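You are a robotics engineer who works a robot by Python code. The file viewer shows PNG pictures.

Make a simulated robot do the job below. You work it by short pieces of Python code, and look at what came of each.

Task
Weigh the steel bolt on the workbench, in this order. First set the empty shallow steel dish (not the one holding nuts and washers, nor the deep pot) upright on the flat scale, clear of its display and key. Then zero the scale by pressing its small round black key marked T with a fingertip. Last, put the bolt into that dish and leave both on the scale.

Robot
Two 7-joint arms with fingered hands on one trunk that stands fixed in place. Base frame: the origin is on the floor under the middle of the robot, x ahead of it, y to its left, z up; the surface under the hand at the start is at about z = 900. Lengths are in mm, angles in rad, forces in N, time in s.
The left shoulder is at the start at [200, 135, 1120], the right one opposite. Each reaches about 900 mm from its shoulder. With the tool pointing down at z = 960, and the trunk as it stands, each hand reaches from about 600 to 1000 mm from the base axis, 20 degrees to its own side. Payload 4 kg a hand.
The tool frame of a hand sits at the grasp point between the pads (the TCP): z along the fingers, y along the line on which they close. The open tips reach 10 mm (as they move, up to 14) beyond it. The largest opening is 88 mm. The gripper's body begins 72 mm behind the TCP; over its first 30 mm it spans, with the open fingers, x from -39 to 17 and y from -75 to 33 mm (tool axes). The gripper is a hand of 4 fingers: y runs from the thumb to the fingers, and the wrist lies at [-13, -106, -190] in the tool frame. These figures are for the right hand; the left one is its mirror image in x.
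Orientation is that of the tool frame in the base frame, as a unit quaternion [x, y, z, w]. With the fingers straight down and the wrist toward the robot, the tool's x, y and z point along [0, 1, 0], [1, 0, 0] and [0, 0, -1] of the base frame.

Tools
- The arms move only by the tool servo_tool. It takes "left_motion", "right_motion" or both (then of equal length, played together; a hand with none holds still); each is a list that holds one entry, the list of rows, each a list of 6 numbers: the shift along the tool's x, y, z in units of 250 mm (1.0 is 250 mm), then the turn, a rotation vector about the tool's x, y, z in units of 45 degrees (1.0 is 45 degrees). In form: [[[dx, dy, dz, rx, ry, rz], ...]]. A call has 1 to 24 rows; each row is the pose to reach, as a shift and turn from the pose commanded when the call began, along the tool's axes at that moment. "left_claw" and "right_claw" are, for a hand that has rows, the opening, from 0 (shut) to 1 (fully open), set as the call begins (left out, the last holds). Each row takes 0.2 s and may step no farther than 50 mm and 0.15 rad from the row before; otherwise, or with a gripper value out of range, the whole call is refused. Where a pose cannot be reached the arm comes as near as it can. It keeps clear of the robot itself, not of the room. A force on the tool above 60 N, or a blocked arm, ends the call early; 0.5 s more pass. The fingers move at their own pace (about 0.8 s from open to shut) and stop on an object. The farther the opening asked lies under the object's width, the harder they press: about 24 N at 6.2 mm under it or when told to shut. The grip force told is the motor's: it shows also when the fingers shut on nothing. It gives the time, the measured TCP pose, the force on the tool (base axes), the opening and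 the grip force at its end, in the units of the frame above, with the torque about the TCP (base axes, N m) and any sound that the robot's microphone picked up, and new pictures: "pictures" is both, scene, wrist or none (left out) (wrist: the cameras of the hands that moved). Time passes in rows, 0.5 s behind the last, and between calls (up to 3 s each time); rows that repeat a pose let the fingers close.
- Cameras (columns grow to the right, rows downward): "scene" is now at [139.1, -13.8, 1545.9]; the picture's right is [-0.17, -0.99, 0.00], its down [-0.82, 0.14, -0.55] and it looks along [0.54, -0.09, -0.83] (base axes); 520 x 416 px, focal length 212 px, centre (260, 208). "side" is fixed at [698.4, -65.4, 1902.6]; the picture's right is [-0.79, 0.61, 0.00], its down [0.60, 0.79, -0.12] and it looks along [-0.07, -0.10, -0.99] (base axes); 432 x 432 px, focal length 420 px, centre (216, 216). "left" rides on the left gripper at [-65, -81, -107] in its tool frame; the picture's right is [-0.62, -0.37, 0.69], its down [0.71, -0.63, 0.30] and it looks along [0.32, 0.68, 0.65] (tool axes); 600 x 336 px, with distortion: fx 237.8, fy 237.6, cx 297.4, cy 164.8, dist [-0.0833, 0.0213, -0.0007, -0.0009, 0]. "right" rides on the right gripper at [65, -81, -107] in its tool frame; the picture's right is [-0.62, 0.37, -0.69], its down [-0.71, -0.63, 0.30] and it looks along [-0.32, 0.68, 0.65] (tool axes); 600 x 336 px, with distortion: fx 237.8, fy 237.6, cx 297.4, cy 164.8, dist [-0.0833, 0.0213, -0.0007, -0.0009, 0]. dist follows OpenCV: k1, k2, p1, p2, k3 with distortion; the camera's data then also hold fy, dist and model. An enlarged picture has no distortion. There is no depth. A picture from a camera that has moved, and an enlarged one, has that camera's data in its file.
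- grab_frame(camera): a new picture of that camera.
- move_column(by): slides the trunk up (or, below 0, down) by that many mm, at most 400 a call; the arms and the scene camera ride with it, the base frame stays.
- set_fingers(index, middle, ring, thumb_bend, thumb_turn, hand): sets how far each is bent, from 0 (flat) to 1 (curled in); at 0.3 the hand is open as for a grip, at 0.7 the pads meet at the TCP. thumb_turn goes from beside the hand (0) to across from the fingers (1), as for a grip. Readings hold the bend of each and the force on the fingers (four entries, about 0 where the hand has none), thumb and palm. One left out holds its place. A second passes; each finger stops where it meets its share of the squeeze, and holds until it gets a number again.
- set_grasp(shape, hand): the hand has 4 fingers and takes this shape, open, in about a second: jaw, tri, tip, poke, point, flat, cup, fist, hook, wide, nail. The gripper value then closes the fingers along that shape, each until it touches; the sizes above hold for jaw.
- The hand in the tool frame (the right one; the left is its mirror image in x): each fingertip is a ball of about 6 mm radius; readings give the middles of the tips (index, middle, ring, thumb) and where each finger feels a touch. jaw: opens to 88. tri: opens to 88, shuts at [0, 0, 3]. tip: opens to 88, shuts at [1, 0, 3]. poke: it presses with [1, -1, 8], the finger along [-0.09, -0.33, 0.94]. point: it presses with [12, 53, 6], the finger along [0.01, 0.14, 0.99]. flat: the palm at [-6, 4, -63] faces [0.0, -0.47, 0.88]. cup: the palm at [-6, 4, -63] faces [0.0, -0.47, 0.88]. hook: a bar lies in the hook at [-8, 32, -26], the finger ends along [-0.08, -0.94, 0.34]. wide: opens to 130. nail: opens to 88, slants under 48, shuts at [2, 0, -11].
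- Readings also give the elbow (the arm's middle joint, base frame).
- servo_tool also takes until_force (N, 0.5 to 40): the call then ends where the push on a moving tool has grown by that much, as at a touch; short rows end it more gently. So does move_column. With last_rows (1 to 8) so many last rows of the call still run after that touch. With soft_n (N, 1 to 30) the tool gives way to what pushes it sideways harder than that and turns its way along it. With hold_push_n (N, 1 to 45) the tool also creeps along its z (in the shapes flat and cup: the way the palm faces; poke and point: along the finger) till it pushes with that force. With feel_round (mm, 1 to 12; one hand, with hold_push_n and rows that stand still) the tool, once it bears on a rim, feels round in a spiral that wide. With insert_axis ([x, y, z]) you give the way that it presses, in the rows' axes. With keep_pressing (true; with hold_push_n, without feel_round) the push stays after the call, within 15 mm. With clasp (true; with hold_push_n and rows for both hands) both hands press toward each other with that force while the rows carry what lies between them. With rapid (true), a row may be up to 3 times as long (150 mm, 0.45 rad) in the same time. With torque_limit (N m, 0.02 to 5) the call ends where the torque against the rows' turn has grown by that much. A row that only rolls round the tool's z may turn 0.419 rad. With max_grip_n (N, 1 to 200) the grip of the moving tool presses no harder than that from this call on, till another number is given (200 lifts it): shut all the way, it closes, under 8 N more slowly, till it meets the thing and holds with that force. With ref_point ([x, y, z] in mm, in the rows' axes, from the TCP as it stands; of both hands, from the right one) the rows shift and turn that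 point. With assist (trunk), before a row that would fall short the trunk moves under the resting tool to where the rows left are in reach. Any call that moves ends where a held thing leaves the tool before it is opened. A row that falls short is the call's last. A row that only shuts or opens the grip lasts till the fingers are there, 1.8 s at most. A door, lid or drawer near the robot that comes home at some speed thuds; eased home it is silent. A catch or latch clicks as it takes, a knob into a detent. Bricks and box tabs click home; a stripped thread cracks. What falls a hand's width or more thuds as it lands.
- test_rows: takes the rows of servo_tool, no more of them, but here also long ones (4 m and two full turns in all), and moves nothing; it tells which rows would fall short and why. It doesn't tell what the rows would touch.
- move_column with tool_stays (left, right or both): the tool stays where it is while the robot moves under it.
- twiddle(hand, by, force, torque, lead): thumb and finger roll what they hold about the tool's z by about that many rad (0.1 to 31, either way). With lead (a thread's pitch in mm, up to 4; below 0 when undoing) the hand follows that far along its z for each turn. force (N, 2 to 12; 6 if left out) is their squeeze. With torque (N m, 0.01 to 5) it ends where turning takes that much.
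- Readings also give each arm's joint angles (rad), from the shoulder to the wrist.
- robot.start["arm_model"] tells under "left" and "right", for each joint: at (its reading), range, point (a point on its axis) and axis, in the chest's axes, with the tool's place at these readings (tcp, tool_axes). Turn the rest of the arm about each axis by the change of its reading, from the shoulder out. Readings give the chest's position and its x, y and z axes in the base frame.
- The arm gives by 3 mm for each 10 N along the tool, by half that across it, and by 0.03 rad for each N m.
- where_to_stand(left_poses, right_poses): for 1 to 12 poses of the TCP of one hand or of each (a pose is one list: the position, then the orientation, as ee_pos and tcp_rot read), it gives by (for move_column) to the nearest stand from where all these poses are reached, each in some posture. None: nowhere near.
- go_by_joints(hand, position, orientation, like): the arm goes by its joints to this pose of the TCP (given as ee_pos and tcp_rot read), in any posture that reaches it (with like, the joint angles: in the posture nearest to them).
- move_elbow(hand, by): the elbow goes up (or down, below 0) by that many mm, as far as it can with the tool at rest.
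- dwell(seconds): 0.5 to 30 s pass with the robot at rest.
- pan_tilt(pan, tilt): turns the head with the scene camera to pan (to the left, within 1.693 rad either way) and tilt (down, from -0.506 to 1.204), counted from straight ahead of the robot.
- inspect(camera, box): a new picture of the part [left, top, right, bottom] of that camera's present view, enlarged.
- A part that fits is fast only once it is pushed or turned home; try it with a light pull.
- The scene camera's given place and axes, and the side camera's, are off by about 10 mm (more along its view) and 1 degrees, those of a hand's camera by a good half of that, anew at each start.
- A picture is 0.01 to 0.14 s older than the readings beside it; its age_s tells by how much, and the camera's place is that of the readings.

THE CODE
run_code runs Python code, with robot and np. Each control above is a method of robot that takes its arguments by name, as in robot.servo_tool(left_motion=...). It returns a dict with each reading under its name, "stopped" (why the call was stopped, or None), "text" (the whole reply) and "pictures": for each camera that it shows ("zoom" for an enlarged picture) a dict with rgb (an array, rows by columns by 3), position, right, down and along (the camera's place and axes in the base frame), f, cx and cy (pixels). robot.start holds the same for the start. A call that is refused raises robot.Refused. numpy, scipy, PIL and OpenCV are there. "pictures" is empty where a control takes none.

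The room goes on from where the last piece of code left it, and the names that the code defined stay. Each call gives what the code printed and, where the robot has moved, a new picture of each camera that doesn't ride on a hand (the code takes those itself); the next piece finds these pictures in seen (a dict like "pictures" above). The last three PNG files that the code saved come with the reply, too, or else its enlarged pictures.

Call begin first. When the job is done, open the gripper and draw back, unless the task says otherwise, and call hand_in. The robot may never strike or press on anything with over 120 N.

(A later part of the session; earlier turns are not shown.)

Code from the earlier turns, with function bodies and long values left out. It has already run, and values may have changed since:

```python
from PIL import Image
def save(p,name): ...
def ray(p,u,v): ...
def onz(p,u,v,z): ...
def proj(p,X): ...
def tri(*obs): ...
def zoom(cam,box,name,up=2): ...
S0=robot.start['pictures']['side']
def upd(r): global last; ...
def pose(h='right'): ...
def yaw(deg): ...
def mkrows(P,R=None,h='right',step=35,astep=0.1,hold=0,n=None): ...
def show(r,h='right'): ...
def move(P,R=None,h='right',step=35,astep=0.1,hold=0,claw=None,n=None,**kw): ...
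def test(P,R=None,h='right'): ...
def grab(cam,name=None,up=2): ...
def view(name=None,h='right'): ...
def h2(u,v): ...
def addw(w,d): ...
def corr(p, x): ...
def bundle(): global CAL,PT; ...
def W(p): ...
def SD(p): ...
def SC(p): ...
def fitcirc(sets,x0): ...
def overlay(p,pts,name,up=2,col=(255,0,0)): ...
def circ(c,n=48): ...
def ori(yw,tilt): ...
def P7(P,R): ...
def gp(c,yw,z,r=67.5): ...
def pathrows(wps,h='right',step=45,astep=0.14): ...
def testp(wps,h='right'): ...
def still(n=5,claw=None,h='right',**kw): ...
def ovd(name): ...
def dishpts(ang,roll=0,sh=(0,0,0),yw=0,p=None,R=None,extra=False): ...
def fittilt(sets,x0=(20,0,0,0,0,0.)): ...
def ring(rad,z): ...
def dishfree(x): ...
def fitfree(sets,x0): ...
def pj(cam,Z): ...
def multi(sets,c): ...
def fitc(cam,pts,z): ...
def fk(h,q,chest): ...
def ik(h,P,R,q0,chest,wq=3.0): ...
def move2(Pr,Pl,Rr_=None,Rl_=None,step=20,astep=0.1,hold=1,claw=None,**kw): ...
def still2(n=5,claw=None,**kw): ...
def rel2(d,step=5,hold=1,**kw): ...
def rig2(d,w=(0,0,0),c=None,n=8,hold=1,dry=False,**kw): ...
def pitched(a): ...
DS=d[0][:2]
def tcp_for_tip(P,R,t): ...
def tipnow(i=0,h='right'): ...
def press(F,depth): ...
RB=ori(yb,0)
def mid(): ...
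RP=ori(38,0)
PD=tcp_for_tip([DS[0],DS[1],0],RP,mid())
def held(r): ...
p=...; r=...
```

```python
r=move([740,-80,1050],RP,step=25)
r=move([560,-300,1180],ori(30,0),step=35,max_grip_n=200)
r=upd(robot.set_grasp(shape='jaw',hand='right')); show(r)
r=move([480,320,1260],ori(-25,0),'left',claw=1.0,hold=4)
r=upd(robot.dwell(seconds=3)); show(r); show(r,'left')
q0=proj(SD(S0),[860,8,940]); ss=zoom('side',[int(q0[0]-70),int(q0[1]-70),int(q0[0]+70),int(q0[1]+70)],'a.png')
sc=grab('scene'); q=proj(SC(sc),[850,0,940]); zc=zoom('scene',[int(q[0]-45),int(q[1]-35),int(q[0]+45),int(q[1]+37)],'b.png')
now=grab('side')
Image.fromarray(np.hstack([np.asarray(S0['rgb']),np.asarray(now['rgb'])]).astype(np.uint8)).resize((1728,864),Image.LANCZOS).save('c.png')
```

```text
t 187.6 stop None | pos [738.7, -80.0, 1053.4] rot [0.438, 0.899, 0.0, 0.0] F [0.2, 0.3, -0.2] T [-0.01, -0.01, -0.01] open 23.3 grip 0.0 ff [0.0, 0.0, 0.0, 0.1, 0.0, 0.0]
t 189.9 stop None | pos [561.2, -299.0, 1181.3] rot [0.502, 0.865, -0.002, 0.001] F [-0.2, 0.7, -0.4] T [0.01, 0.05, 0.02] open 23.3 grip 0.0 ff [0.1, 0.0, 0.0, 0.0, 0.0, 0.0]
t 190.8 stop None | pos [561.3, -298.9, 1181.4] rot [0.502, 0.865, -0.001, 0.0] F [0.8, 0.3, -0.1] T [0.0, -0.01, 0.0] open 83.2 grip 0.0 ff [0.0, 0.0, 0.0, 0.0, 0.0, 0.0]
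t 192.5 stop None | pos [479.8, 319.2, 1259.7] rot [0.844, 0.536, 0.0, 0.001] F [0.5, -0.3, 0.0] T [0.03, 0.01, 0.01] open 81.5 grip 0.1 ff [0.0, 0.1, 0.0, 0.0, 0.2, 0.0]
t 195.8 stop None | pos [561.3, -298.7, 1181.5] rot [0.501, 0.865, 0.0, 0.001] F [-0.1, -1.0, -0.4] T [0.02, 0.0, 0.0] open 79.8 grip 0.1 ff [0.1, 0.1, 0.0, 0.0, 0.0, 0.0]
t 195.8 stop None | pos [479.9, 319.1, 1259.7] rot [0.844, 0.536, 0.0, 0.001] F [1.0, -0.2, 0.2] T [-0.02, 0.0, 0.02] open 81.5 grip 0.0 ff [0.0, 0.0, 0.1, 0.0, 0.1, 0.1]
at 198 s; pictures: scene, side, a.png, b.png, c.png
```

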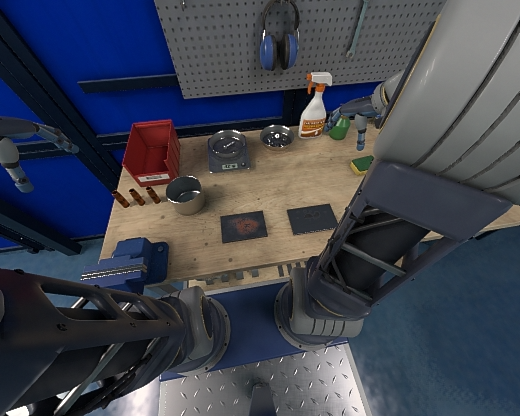

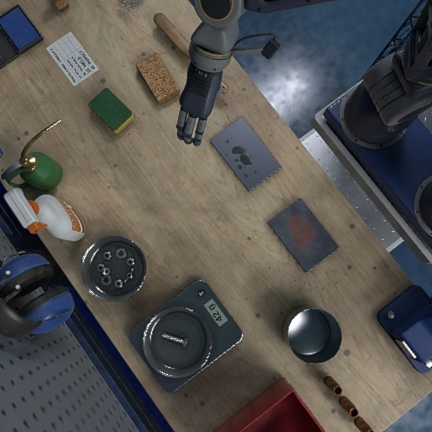

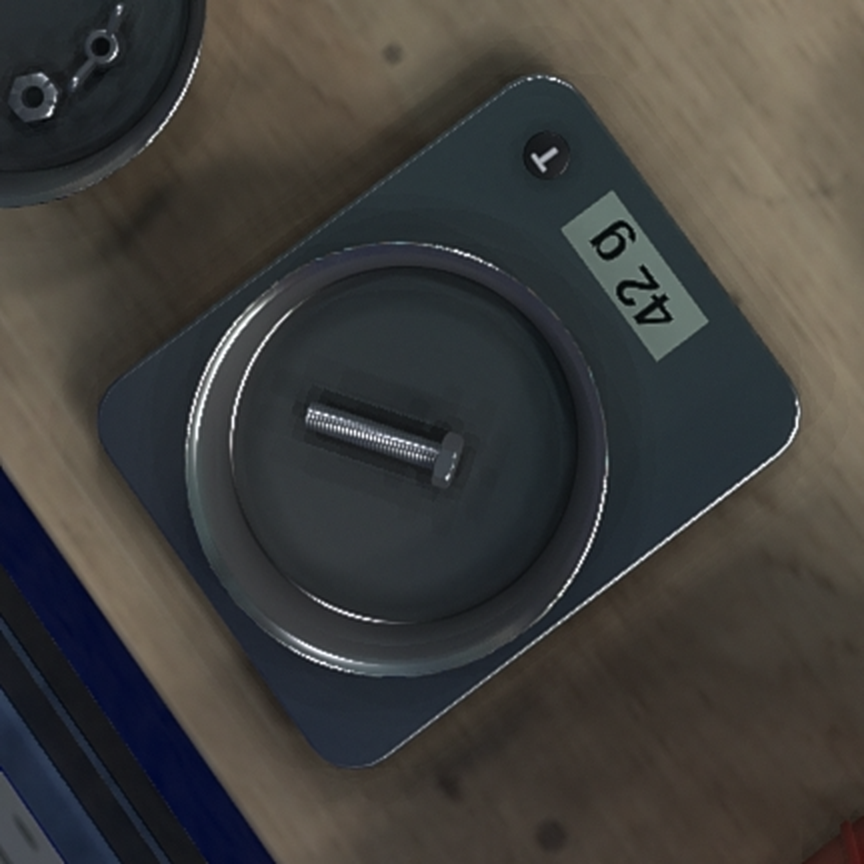

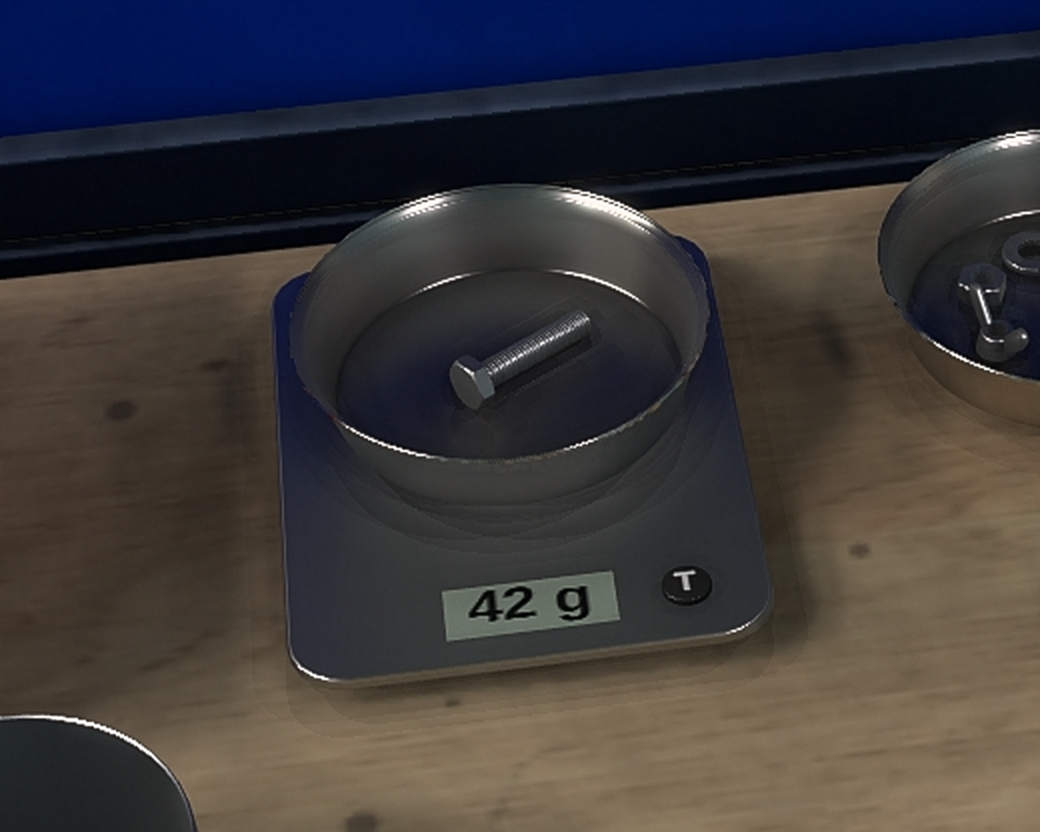

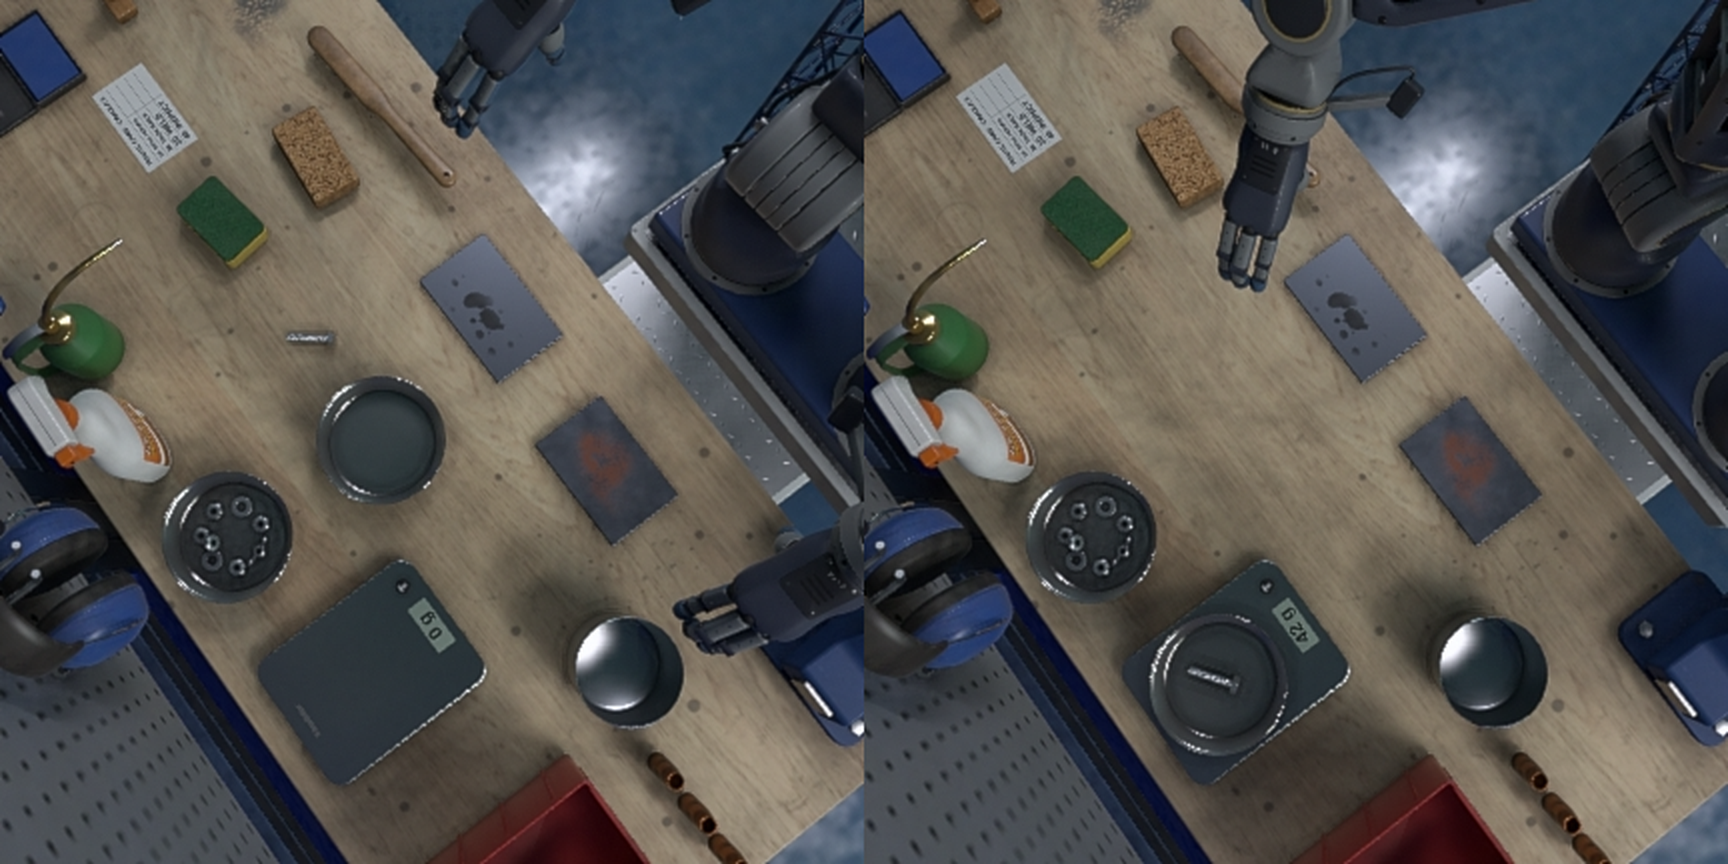

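Request:
hand_in()

```text
Handed in.
```

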